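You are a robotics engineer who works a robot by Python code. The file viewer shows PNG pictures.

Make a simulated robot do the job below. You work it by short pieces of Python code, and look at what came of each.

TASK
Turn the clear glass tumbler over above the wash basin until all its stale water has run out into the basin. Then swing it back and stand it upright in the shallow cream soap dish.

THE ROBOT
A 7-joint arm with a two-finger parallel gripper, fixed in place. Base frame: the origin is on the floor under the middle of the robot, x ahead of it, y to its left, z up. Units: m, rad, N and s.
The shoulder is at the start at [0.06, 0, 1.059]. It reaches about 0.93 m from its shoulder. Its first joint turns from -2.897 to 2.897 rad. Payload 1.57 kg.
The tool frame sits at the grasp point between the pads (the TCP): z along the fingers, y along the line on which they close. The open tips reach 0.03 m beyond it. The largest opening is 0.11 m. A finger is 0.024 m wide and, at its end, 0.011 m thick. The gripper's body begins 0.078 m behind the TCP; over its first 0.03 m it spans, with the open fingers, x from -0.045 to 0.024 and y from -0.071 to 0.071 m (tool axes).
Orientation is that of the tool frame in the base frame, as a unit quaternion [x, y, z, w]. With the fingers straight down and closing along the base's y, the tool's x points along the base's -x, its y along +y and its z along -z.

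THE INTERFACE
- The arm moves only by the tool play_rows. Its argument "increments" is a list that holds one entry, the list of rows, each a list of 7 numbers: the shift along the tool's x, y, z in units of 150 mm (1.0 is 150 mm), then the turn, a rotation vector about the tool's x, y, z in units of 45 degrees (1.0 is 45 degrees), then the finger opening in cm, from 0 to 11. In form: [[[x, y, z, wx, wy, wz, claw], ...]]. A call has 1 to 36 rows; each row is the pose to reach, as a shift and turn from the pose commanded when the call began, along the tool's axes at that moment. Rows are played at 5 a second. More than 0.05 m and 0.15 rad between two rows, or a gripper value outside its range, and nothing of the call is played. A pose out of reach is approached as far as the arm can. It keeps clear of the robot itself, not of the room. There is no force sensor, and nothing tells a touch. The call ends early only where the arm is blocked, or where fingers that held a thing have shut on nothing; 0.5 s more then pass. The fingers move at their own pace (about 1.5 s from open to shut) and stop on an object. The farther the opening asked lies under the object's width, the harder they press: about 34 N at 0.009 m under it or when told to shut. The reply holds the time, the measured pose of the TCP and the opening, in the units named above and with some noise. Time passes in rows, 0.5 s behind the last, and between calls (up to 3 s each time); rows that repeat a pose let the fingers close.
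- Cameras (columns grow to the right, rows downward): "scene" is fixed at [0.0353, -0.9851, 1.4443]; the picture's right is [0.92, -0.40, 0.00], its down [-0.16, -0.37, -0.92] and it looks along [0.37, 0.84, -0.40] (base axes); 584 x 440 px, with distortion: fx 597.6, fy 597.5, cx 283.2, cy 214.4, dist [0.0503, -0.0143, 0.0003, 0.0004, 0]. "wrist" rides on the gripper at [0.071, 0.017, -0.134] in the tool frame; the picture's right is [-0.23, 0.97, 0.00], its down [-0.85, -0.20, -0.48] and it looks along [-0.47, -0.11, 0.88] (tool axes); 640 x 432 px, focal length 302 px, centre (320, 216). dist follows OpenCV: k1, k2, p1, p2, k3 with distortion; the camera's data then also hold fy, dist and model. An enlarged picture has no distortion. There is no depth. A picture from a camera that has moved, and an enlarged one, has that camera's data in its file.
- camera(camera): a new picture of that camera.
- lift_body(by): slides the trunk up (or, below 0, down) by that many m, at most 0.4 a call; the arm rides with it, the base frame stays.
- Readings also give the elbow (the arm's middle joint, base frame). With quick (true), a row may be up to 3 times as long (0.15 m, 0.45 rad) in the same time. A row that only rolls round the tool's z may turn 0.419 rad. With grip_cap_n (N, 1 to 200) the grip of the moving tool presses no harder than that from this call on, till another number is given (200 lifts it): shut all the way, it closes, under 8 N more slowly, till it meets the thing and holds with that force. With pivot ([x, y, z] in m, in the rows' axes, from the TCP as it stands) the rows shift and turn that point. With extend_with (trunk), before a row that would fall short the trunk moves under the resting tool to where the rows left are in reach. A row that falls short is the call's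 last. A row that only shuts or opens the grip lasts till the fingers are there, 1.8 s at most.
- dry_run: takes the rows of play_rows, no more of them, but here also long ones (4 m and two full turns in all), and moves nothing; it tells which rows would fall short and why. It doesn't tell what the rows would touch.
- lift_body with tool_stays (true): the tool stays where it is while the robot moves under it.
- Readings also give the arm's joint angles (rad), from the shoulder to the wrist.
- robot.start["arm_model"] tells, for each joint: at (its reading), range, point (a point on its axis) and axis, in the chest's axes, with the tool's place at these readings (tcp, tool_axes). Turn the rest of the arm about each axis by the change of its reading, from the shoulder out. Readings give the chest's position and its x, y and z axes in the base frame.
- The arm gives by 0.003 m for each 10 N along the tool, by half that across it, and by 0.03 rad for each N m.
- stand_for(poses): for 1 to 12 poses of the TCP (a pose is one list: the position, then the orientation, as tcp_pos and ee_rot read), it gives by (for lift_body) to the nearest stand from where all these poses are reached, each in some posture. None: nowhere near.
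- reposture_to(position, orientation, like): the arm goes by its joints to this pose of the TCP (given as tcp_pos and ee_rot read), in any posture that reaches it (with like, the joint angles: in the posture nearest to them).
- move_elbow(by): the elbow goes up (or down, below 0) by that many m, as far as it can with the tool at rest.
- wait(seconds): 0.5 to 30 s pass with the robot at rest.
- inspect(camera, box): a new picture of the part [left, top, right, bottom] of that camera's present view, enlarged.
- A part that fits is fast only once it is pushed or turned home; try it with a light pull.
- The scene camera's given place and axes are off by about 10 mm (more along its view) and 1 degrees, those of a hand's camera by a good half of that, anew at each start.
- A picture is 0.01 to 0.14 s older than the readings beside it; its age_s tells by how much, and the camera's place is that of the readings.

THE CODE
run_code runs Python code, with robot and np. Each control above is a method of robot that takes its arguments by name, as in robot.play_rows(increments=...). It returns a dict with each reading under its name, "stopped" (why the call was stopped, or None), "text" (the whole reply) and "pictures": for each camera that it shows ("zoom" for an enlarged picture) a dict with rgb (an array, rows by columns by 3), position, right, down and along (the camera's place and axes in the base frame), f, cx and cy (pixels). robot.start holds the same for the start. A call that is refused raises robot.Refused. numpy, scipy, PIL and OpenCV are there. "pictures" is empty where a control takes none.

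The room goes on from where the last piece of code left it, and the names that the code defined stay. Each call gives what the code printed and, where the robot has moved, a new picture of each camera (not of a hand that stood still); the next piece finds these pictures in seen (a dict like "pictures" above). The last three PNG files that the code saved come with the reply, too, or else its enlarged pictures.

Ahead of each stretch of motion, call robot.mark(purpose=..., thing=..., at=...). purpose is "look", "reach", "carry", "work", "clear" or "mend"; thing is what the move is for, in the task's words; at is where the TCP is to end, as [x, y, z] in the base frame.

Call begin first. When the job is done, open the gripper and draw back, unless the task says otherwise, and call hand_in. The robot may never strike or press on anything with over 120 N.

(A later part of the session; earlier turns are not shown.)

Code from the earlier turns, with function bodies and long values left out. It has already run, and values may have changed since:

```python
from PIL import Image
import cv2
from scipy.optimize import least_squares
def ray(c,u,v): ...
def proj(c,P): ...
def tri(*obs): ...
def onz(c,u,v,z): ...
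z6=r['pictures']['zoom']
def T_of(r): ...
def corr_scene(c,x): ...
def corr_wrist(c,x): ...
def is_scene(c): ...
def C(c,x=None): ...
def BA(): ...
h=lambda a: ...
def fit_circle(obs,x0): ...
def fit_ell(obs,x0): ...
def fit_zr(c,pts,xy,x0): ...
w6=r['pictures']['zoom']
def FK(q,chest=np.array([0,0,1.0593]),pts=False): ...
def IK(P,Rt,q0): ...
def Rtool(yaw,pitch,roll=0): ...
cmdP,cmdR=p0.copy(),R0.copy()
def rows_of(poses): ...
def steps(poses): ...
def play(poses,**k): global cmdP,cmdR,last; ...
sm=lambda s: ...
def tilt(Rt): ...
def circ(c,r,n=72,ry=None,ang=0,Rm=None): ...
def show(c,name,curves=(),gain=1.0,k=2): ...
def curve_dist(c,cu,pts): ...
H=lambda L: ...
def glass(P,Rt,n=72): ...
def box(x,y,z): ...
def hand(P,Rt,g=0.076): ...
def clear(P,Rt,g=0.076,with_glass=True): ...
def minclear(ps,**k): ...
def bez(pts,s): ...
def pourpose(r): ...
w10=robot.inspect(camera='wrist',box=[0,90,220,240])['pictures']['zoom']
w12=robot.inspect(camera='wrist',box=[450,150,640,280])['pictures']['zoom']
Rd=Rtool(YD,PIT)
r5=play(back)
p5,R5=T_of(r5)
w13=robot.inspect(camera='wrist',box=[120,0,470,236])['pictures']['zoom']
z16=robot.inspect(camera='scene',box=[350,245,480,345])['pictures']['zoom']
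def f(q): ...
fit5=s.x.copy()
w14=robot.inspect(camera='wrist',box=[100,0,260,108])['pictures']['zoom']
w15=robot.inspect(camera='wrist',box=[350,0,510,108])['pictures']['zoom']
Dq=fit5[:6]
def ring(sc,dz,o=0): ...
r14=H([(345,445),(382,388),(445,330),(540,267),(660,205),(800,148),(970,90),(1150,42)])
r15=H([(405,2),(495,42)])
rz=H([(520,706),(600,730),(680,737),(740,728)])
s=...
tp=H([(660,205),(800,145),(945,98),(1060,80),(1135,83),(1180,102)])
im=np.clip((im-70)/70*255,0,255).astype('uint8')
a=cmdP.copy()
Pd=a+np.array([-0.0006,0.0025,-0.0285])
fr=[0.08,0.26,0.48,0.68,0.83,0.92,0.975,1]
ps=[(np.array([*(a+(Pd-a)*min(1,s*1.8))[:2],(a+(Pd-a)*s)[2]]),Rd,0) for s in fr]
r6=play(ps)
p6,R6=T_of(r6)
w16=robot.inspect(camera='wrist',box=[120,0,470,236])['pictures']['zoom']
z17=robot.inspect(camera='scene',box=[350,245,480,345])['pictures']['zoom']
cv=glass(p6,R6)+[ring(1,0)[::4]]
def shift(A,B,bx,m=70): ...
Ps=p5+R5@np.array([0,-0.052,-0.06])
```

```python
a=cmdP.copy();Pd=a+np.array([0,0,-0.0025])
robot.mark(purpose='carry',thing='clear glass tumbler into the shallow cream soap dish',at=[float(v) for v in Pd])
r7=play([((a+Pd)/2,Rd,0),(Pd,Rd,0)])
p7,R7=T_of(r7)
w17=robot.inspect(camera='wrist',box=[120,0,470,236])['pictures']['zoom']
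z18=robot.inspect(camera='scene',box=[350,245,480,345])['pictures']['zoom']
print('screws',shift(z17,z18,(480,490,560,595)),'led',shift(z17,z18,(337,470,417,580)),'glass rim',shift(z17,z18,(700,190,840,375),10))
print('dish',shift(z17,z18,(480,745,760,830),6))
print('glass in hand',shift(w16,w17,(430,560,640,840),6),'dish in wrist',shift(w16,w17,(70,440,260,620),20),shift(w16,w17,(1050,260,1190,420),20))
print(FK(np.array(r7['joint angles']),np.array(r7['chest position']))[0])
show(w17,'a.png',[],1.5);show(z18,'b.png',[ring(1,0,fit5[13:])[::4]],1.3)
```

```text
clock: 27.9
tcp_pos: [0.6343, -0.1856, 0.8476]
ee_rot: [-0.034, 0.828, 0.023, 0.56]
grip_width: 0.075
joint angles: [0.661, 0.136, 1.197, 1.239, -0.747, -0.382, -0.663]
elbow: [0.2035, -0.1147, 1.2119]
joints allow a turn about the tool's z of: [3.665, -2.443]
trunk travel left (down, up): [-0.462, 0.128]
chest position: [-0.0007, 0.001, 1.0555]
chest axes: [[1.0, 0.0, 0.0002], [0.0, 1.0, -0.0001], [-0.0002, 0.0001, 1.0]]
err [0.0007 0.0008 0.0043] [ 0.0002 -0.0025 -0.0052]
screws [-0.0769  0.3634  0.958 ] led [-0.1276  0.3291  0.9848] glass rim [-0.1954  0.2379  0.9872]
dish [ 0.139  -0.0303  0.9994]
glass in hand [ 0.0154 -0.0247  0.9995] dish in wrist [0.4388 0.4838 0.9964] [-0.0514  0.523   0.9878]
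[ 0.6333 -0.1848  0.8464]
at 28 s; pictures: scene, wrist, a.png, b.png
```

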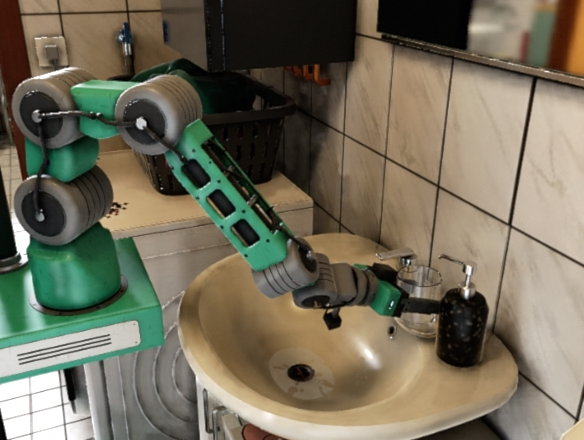

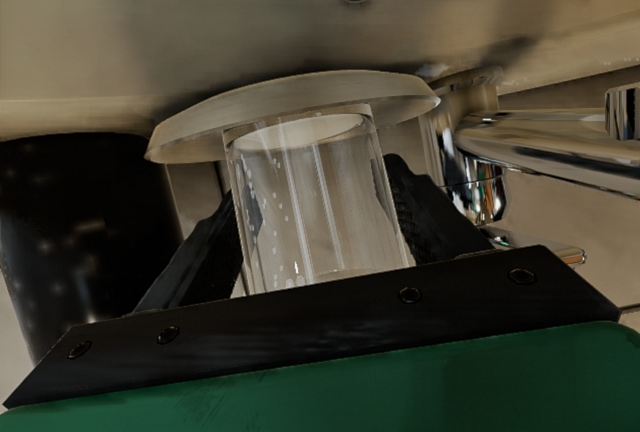

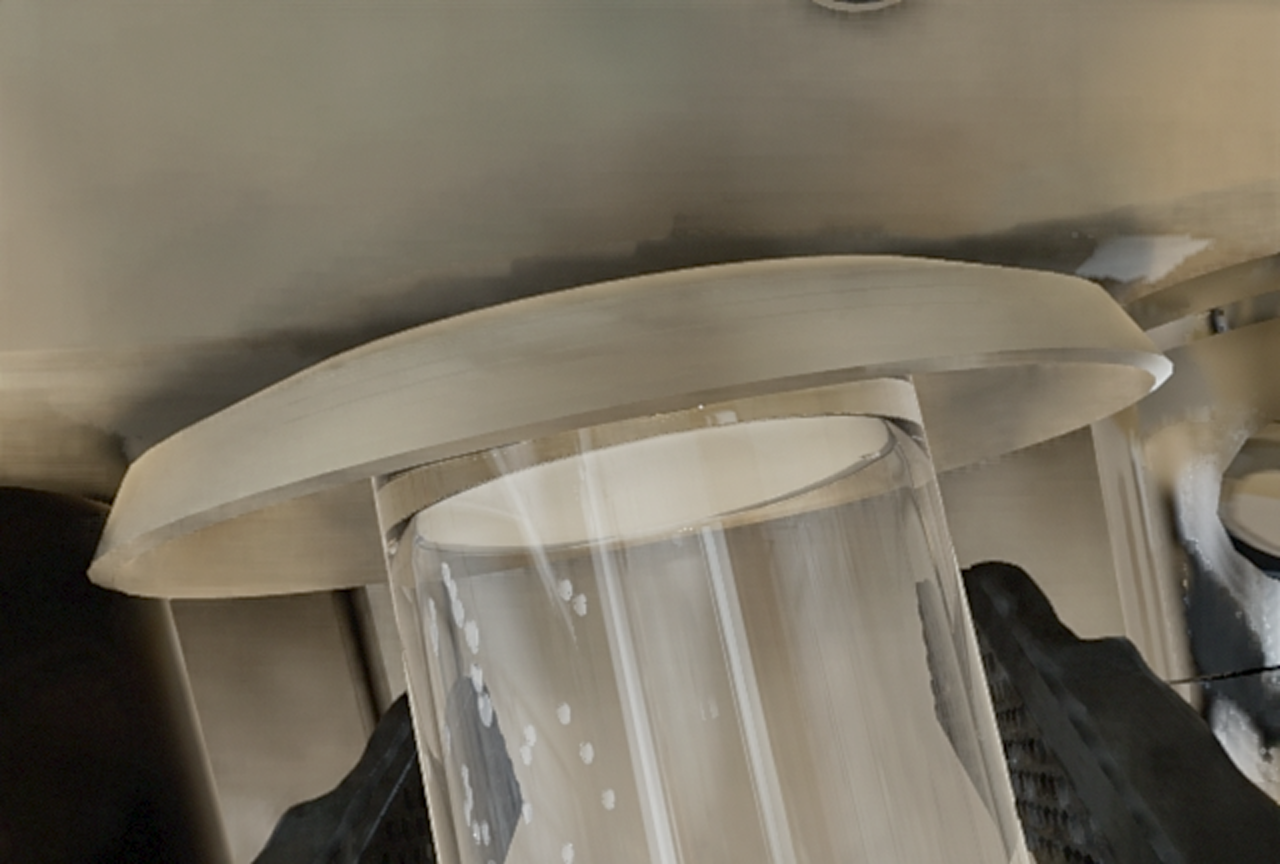

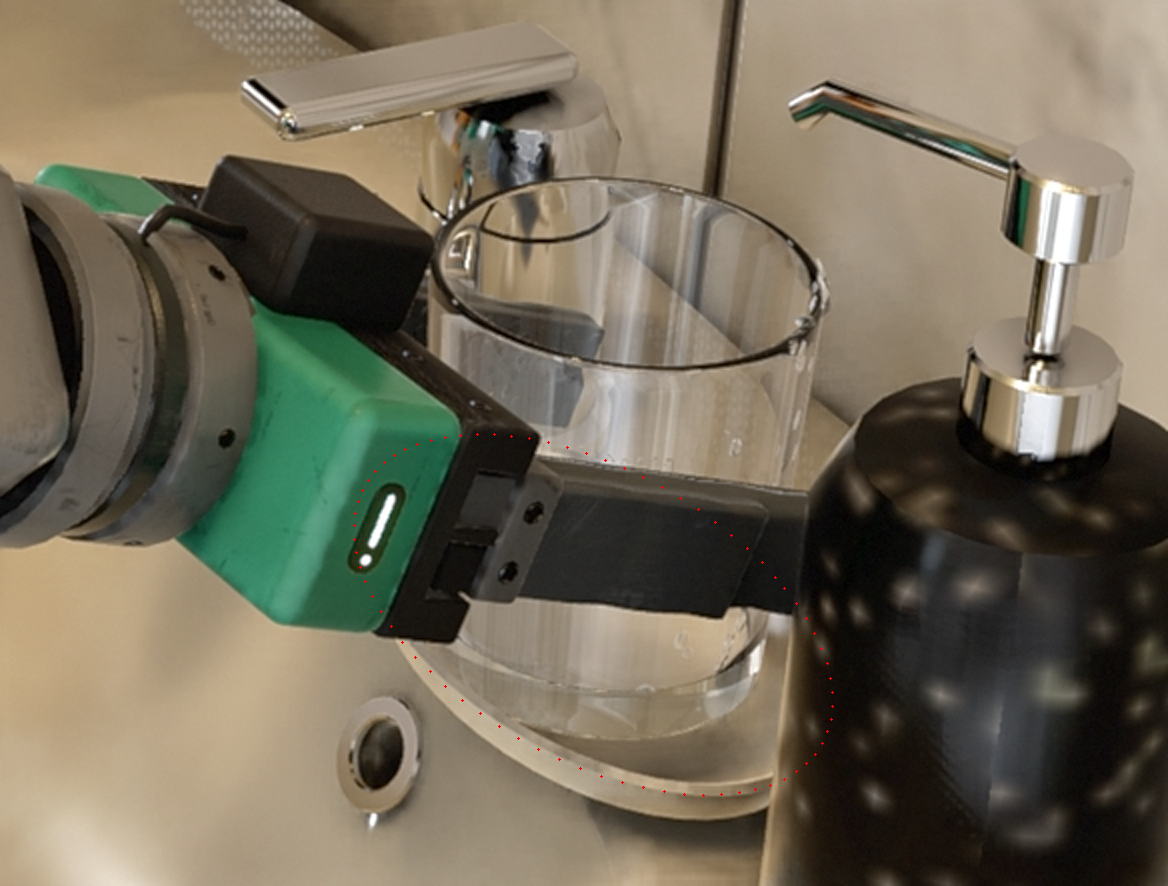

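```python
Pr=cmdP+np.array([0,0,0.003])
robot.mark(purpose='clear',thing='clear glass tumbler',at=[float(v) for v in Pr])
r8=play([(Pr,Rd,0),(Pr,Rd,8.1),(Pr,Rd,9.6)])
p8,R8=T_of(r8)
w18=robot.inspect(camera='wrist',box=[120,40,500,300])['pictures']['zoom']
z19=robot.inspect(camera='scene',box=[350,245,480,345])['pictures']['zoom']
cv=glass(p7-[0,0,0.0015],R7)+[ring(1,0)[::4]]
show(w18,'a.png',[],1.5);show(z19,'b.png',[c+fit5[13:] for c in cv],1.3)
```

```text
clock: 29.4
tcp_pos: [0.6343, -0.186, 0.8475]
ee_rot: [-0.033, 0.828, 0.023, 0.56]
grip_width: 0.0963
joint angles: [0.663, 0.136, 1.199, 1.239, -0.749, -0.384, -0.665]
elbow: [0.2035, -0.1147, 1.2119]
joints allow a turn about the tool's z of: [3.665, -2.443]
trunk travel left (down, up): [-0.462, 0.128]
chest position: [-0.0005, 0.0009, 1.0554]
chest axes: [[1.0, 0.0, 0.0], [0.0, 1.0, 0.0], [0.0, 0.0, 1.0]]
err [0.0007 0.0004 0.0012] [ 0.0013 -0.0024 -0.0068]
at 29 s; pictures: scene, wrist, a.png, b.png
```

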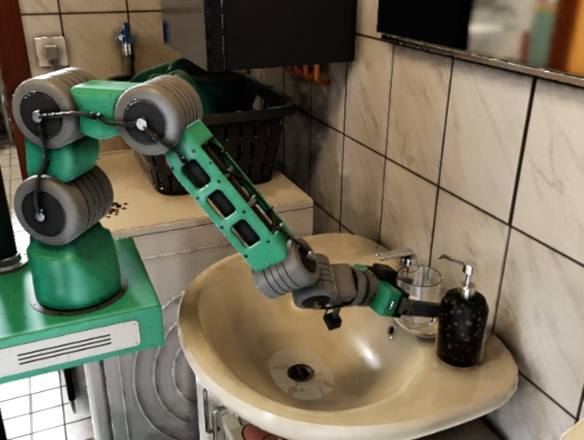

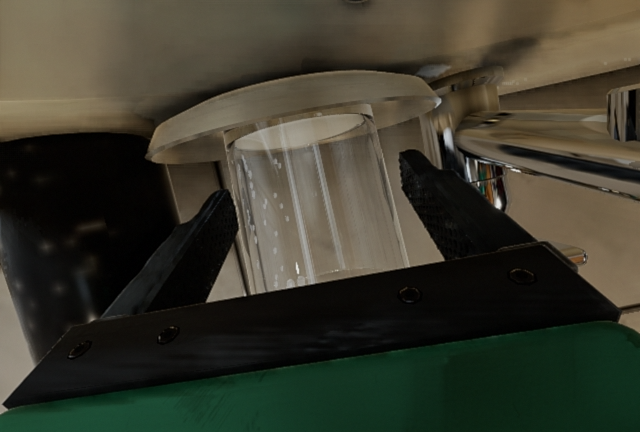

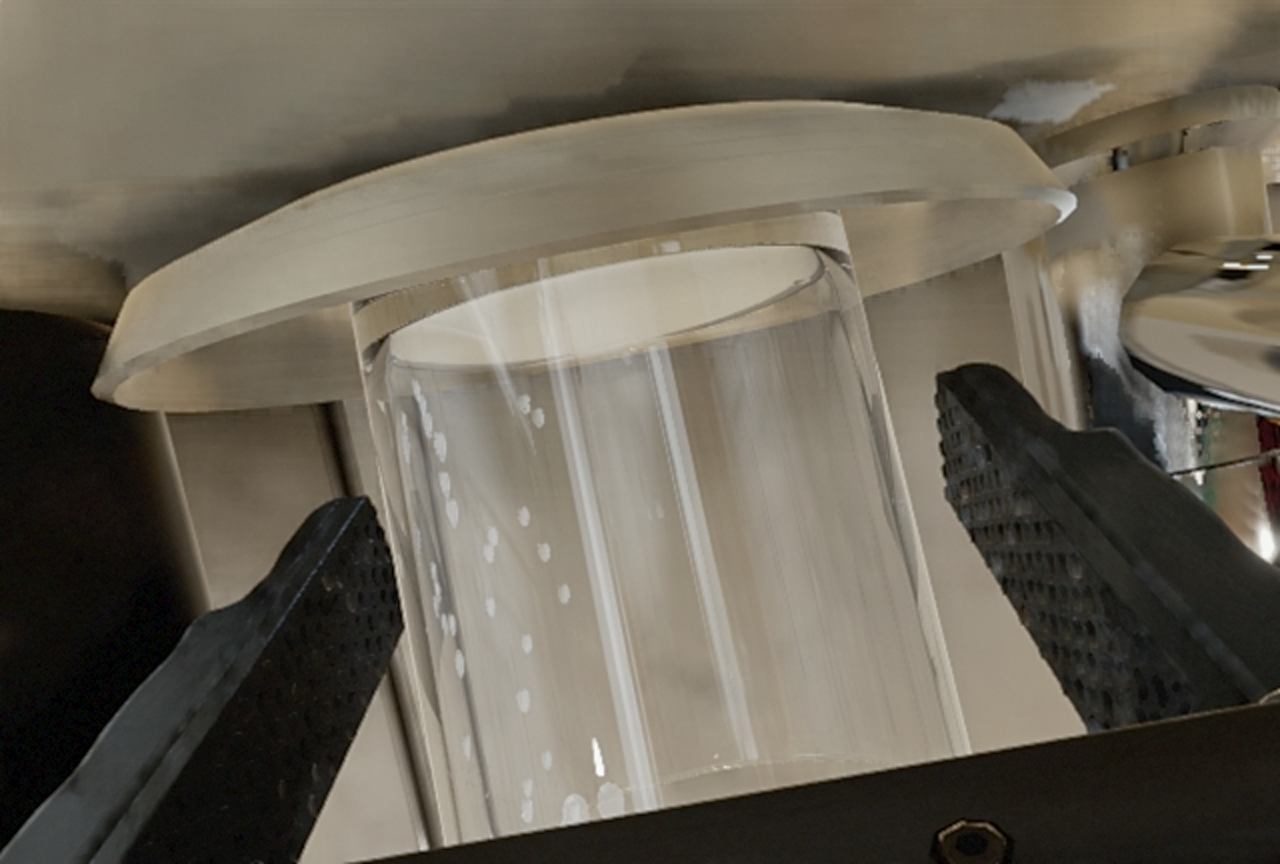

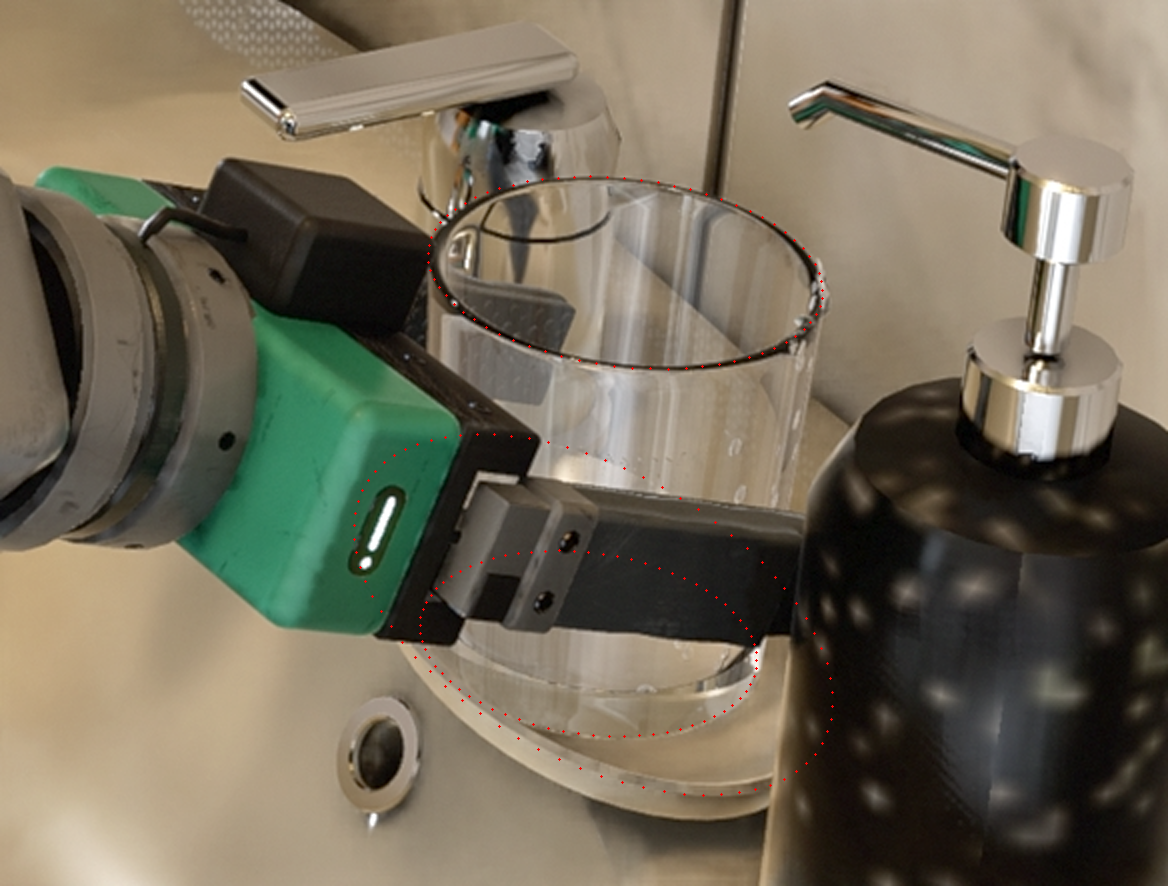

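```python
a=cmdP.copy();zt=Rd[:,2];Pf=a-0.15*zt+np.array([0,0,0.035]);N=11
ps=[(bez([a,a-0.07*zt,a-0.135*zt,Pf],sm(i/N)),Rd,9.6) for i in range(1,N+1)]
mc=minclear(ps,g=0.096,with_glass=False);t=robot.dry_run(increments=[rows_of(ps)])['text'];print(Pf,steps(ps),mc,t)
assert min(mc.values())>0.008 and 'every row' in t
robot.mark(purpose='clear',thing='clear glass tumbler',at=[float(v) for v in Pf])
r9=play(ps)
w19=robot.inspect(camera='wrist',box=[130,0,470,230])['pictures']['zoom']
z20=robot.inspect(camera='scene',box=[350,245,480,345])['pictures']['zoom']
z21=robot.inspect(camera='scene',box=[150,120,584,440])['pictures']['zoom']
show(w19,'a.png',[],1.4);show(z20,'b.png',[c+fit5[13:] for c in cv],1.2);show(z21,'c.png',[],1.1)
```

```text
[ 0.4951 -0.1986  0.9375] (np.float64(0.024522118056451686), 0.0) {'spout': 0.016, 'lever': 0.024, 'tap': 0.014, 'disp': 0.016, 'nozzle': 0.065} every row is in reach
clock: 32.1
tcp_pos: [0.4963, -0.1985, 0.937]
ee_rot: [-0.033, 0.828, 0.023, 0.56]
grip_width: 0.0963
joint angles: [1.012, -0.396, 1.185, 1.756, -0.988, -0.143, -0.838]
elbow: [0.1006, -0.0654, 1.2821]
joints allow a turn about the tool's z of: [4.014, -2.269]
trunk travel left (down, up): [-0.462, 0.128]
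chest position: [-0.0005, 0.0009, 1.0554]
chest axes: [[1.0, 0.0, 0.0], [0.0, 1.0, 0.0], [0.0, 0.0, 1.0]]
err [ 0.0012  0.0001 -0.0005] [ 0.0013 -0.0024 -0.0068]
at 32 s; pictures: scene, wrist, a.png, b.png, c.png
```

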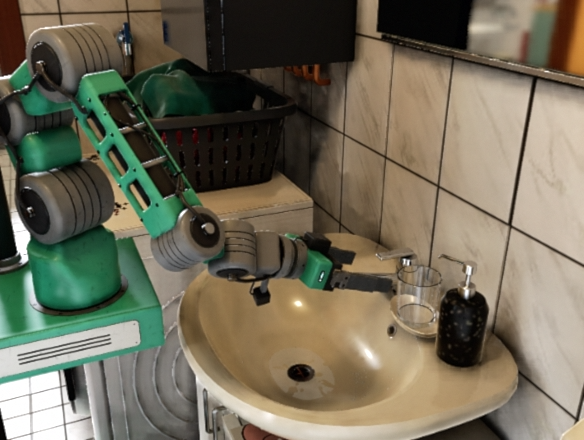

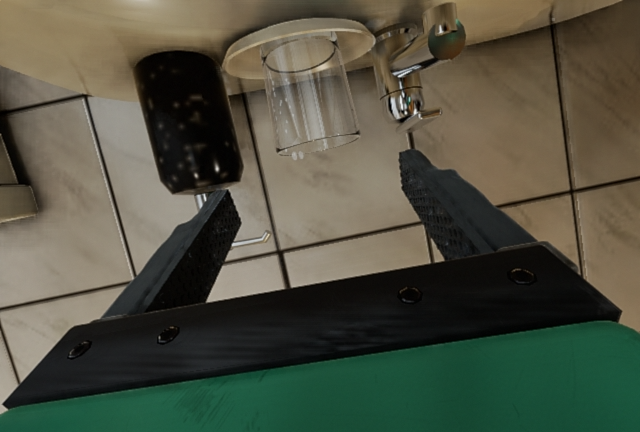

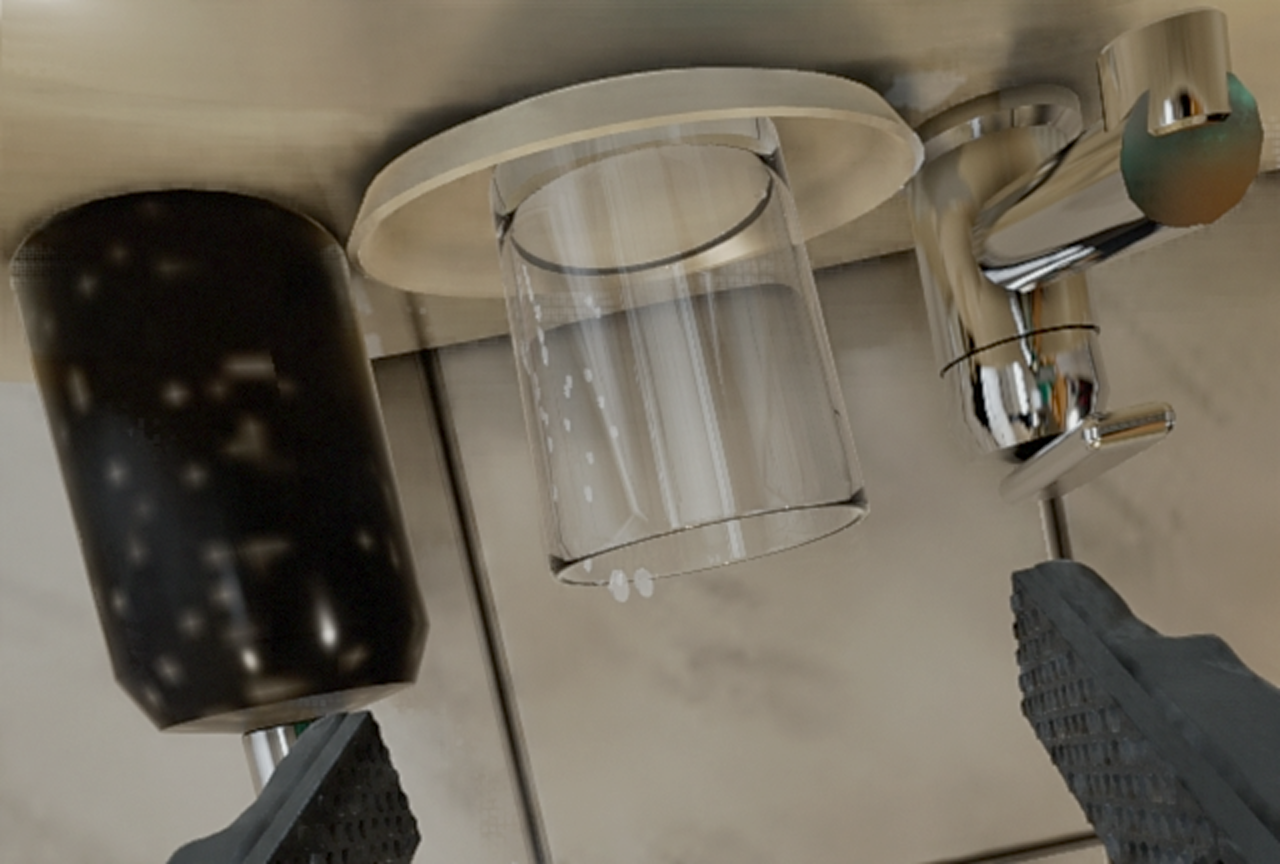

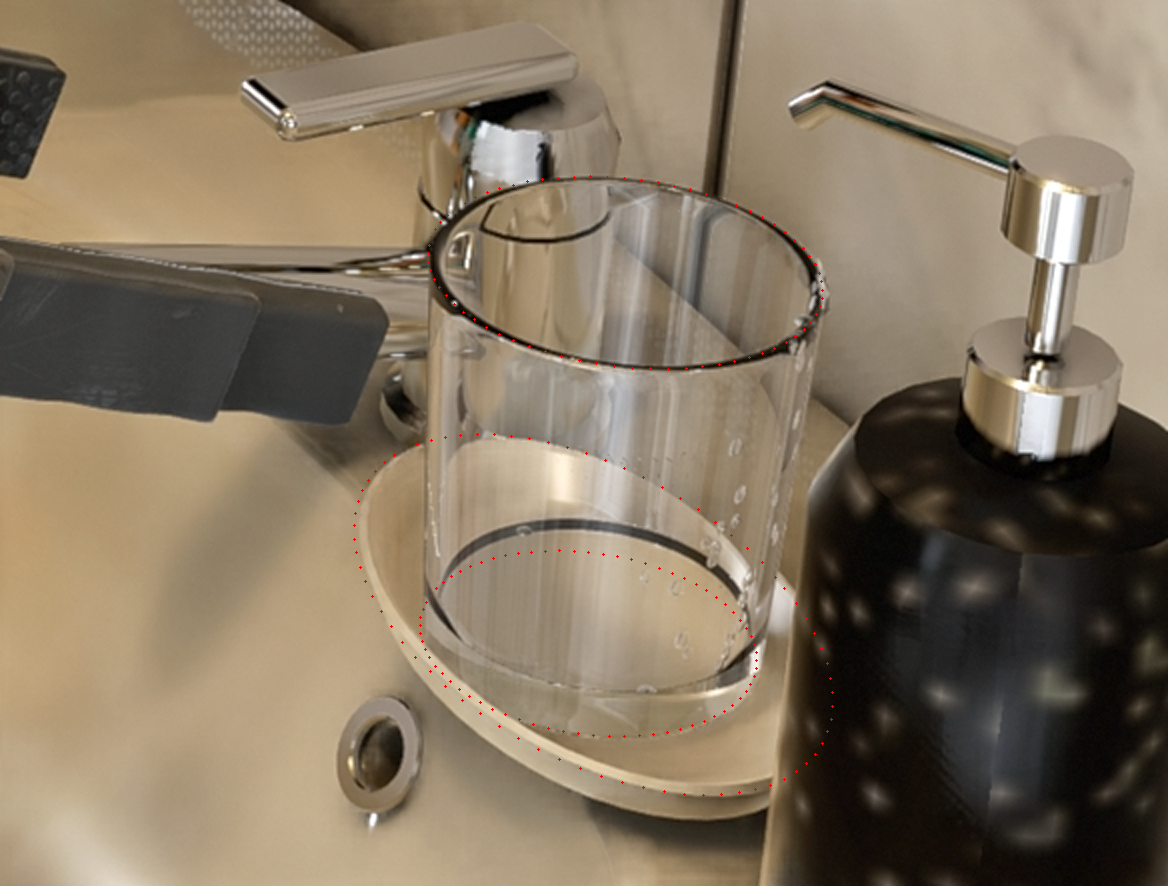

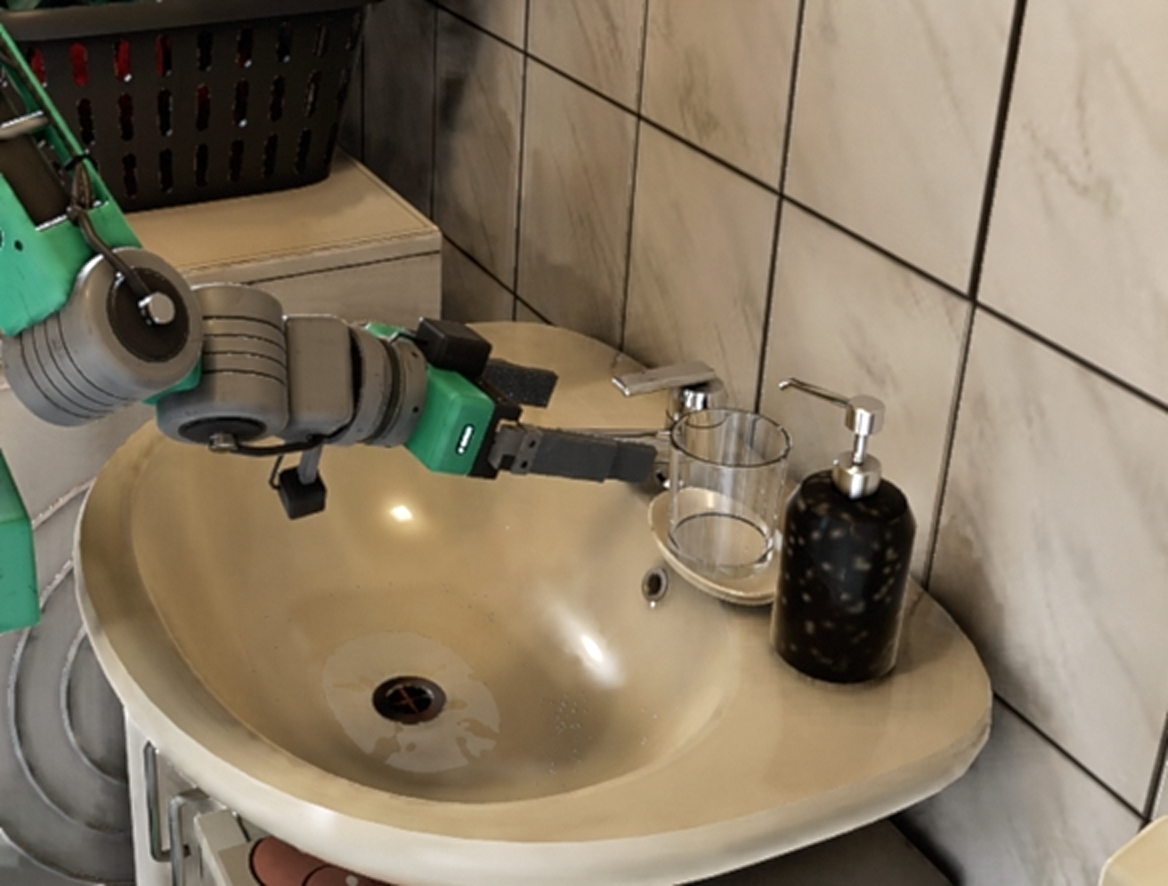

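Request:
hand_in()

```text
Handed in.
```

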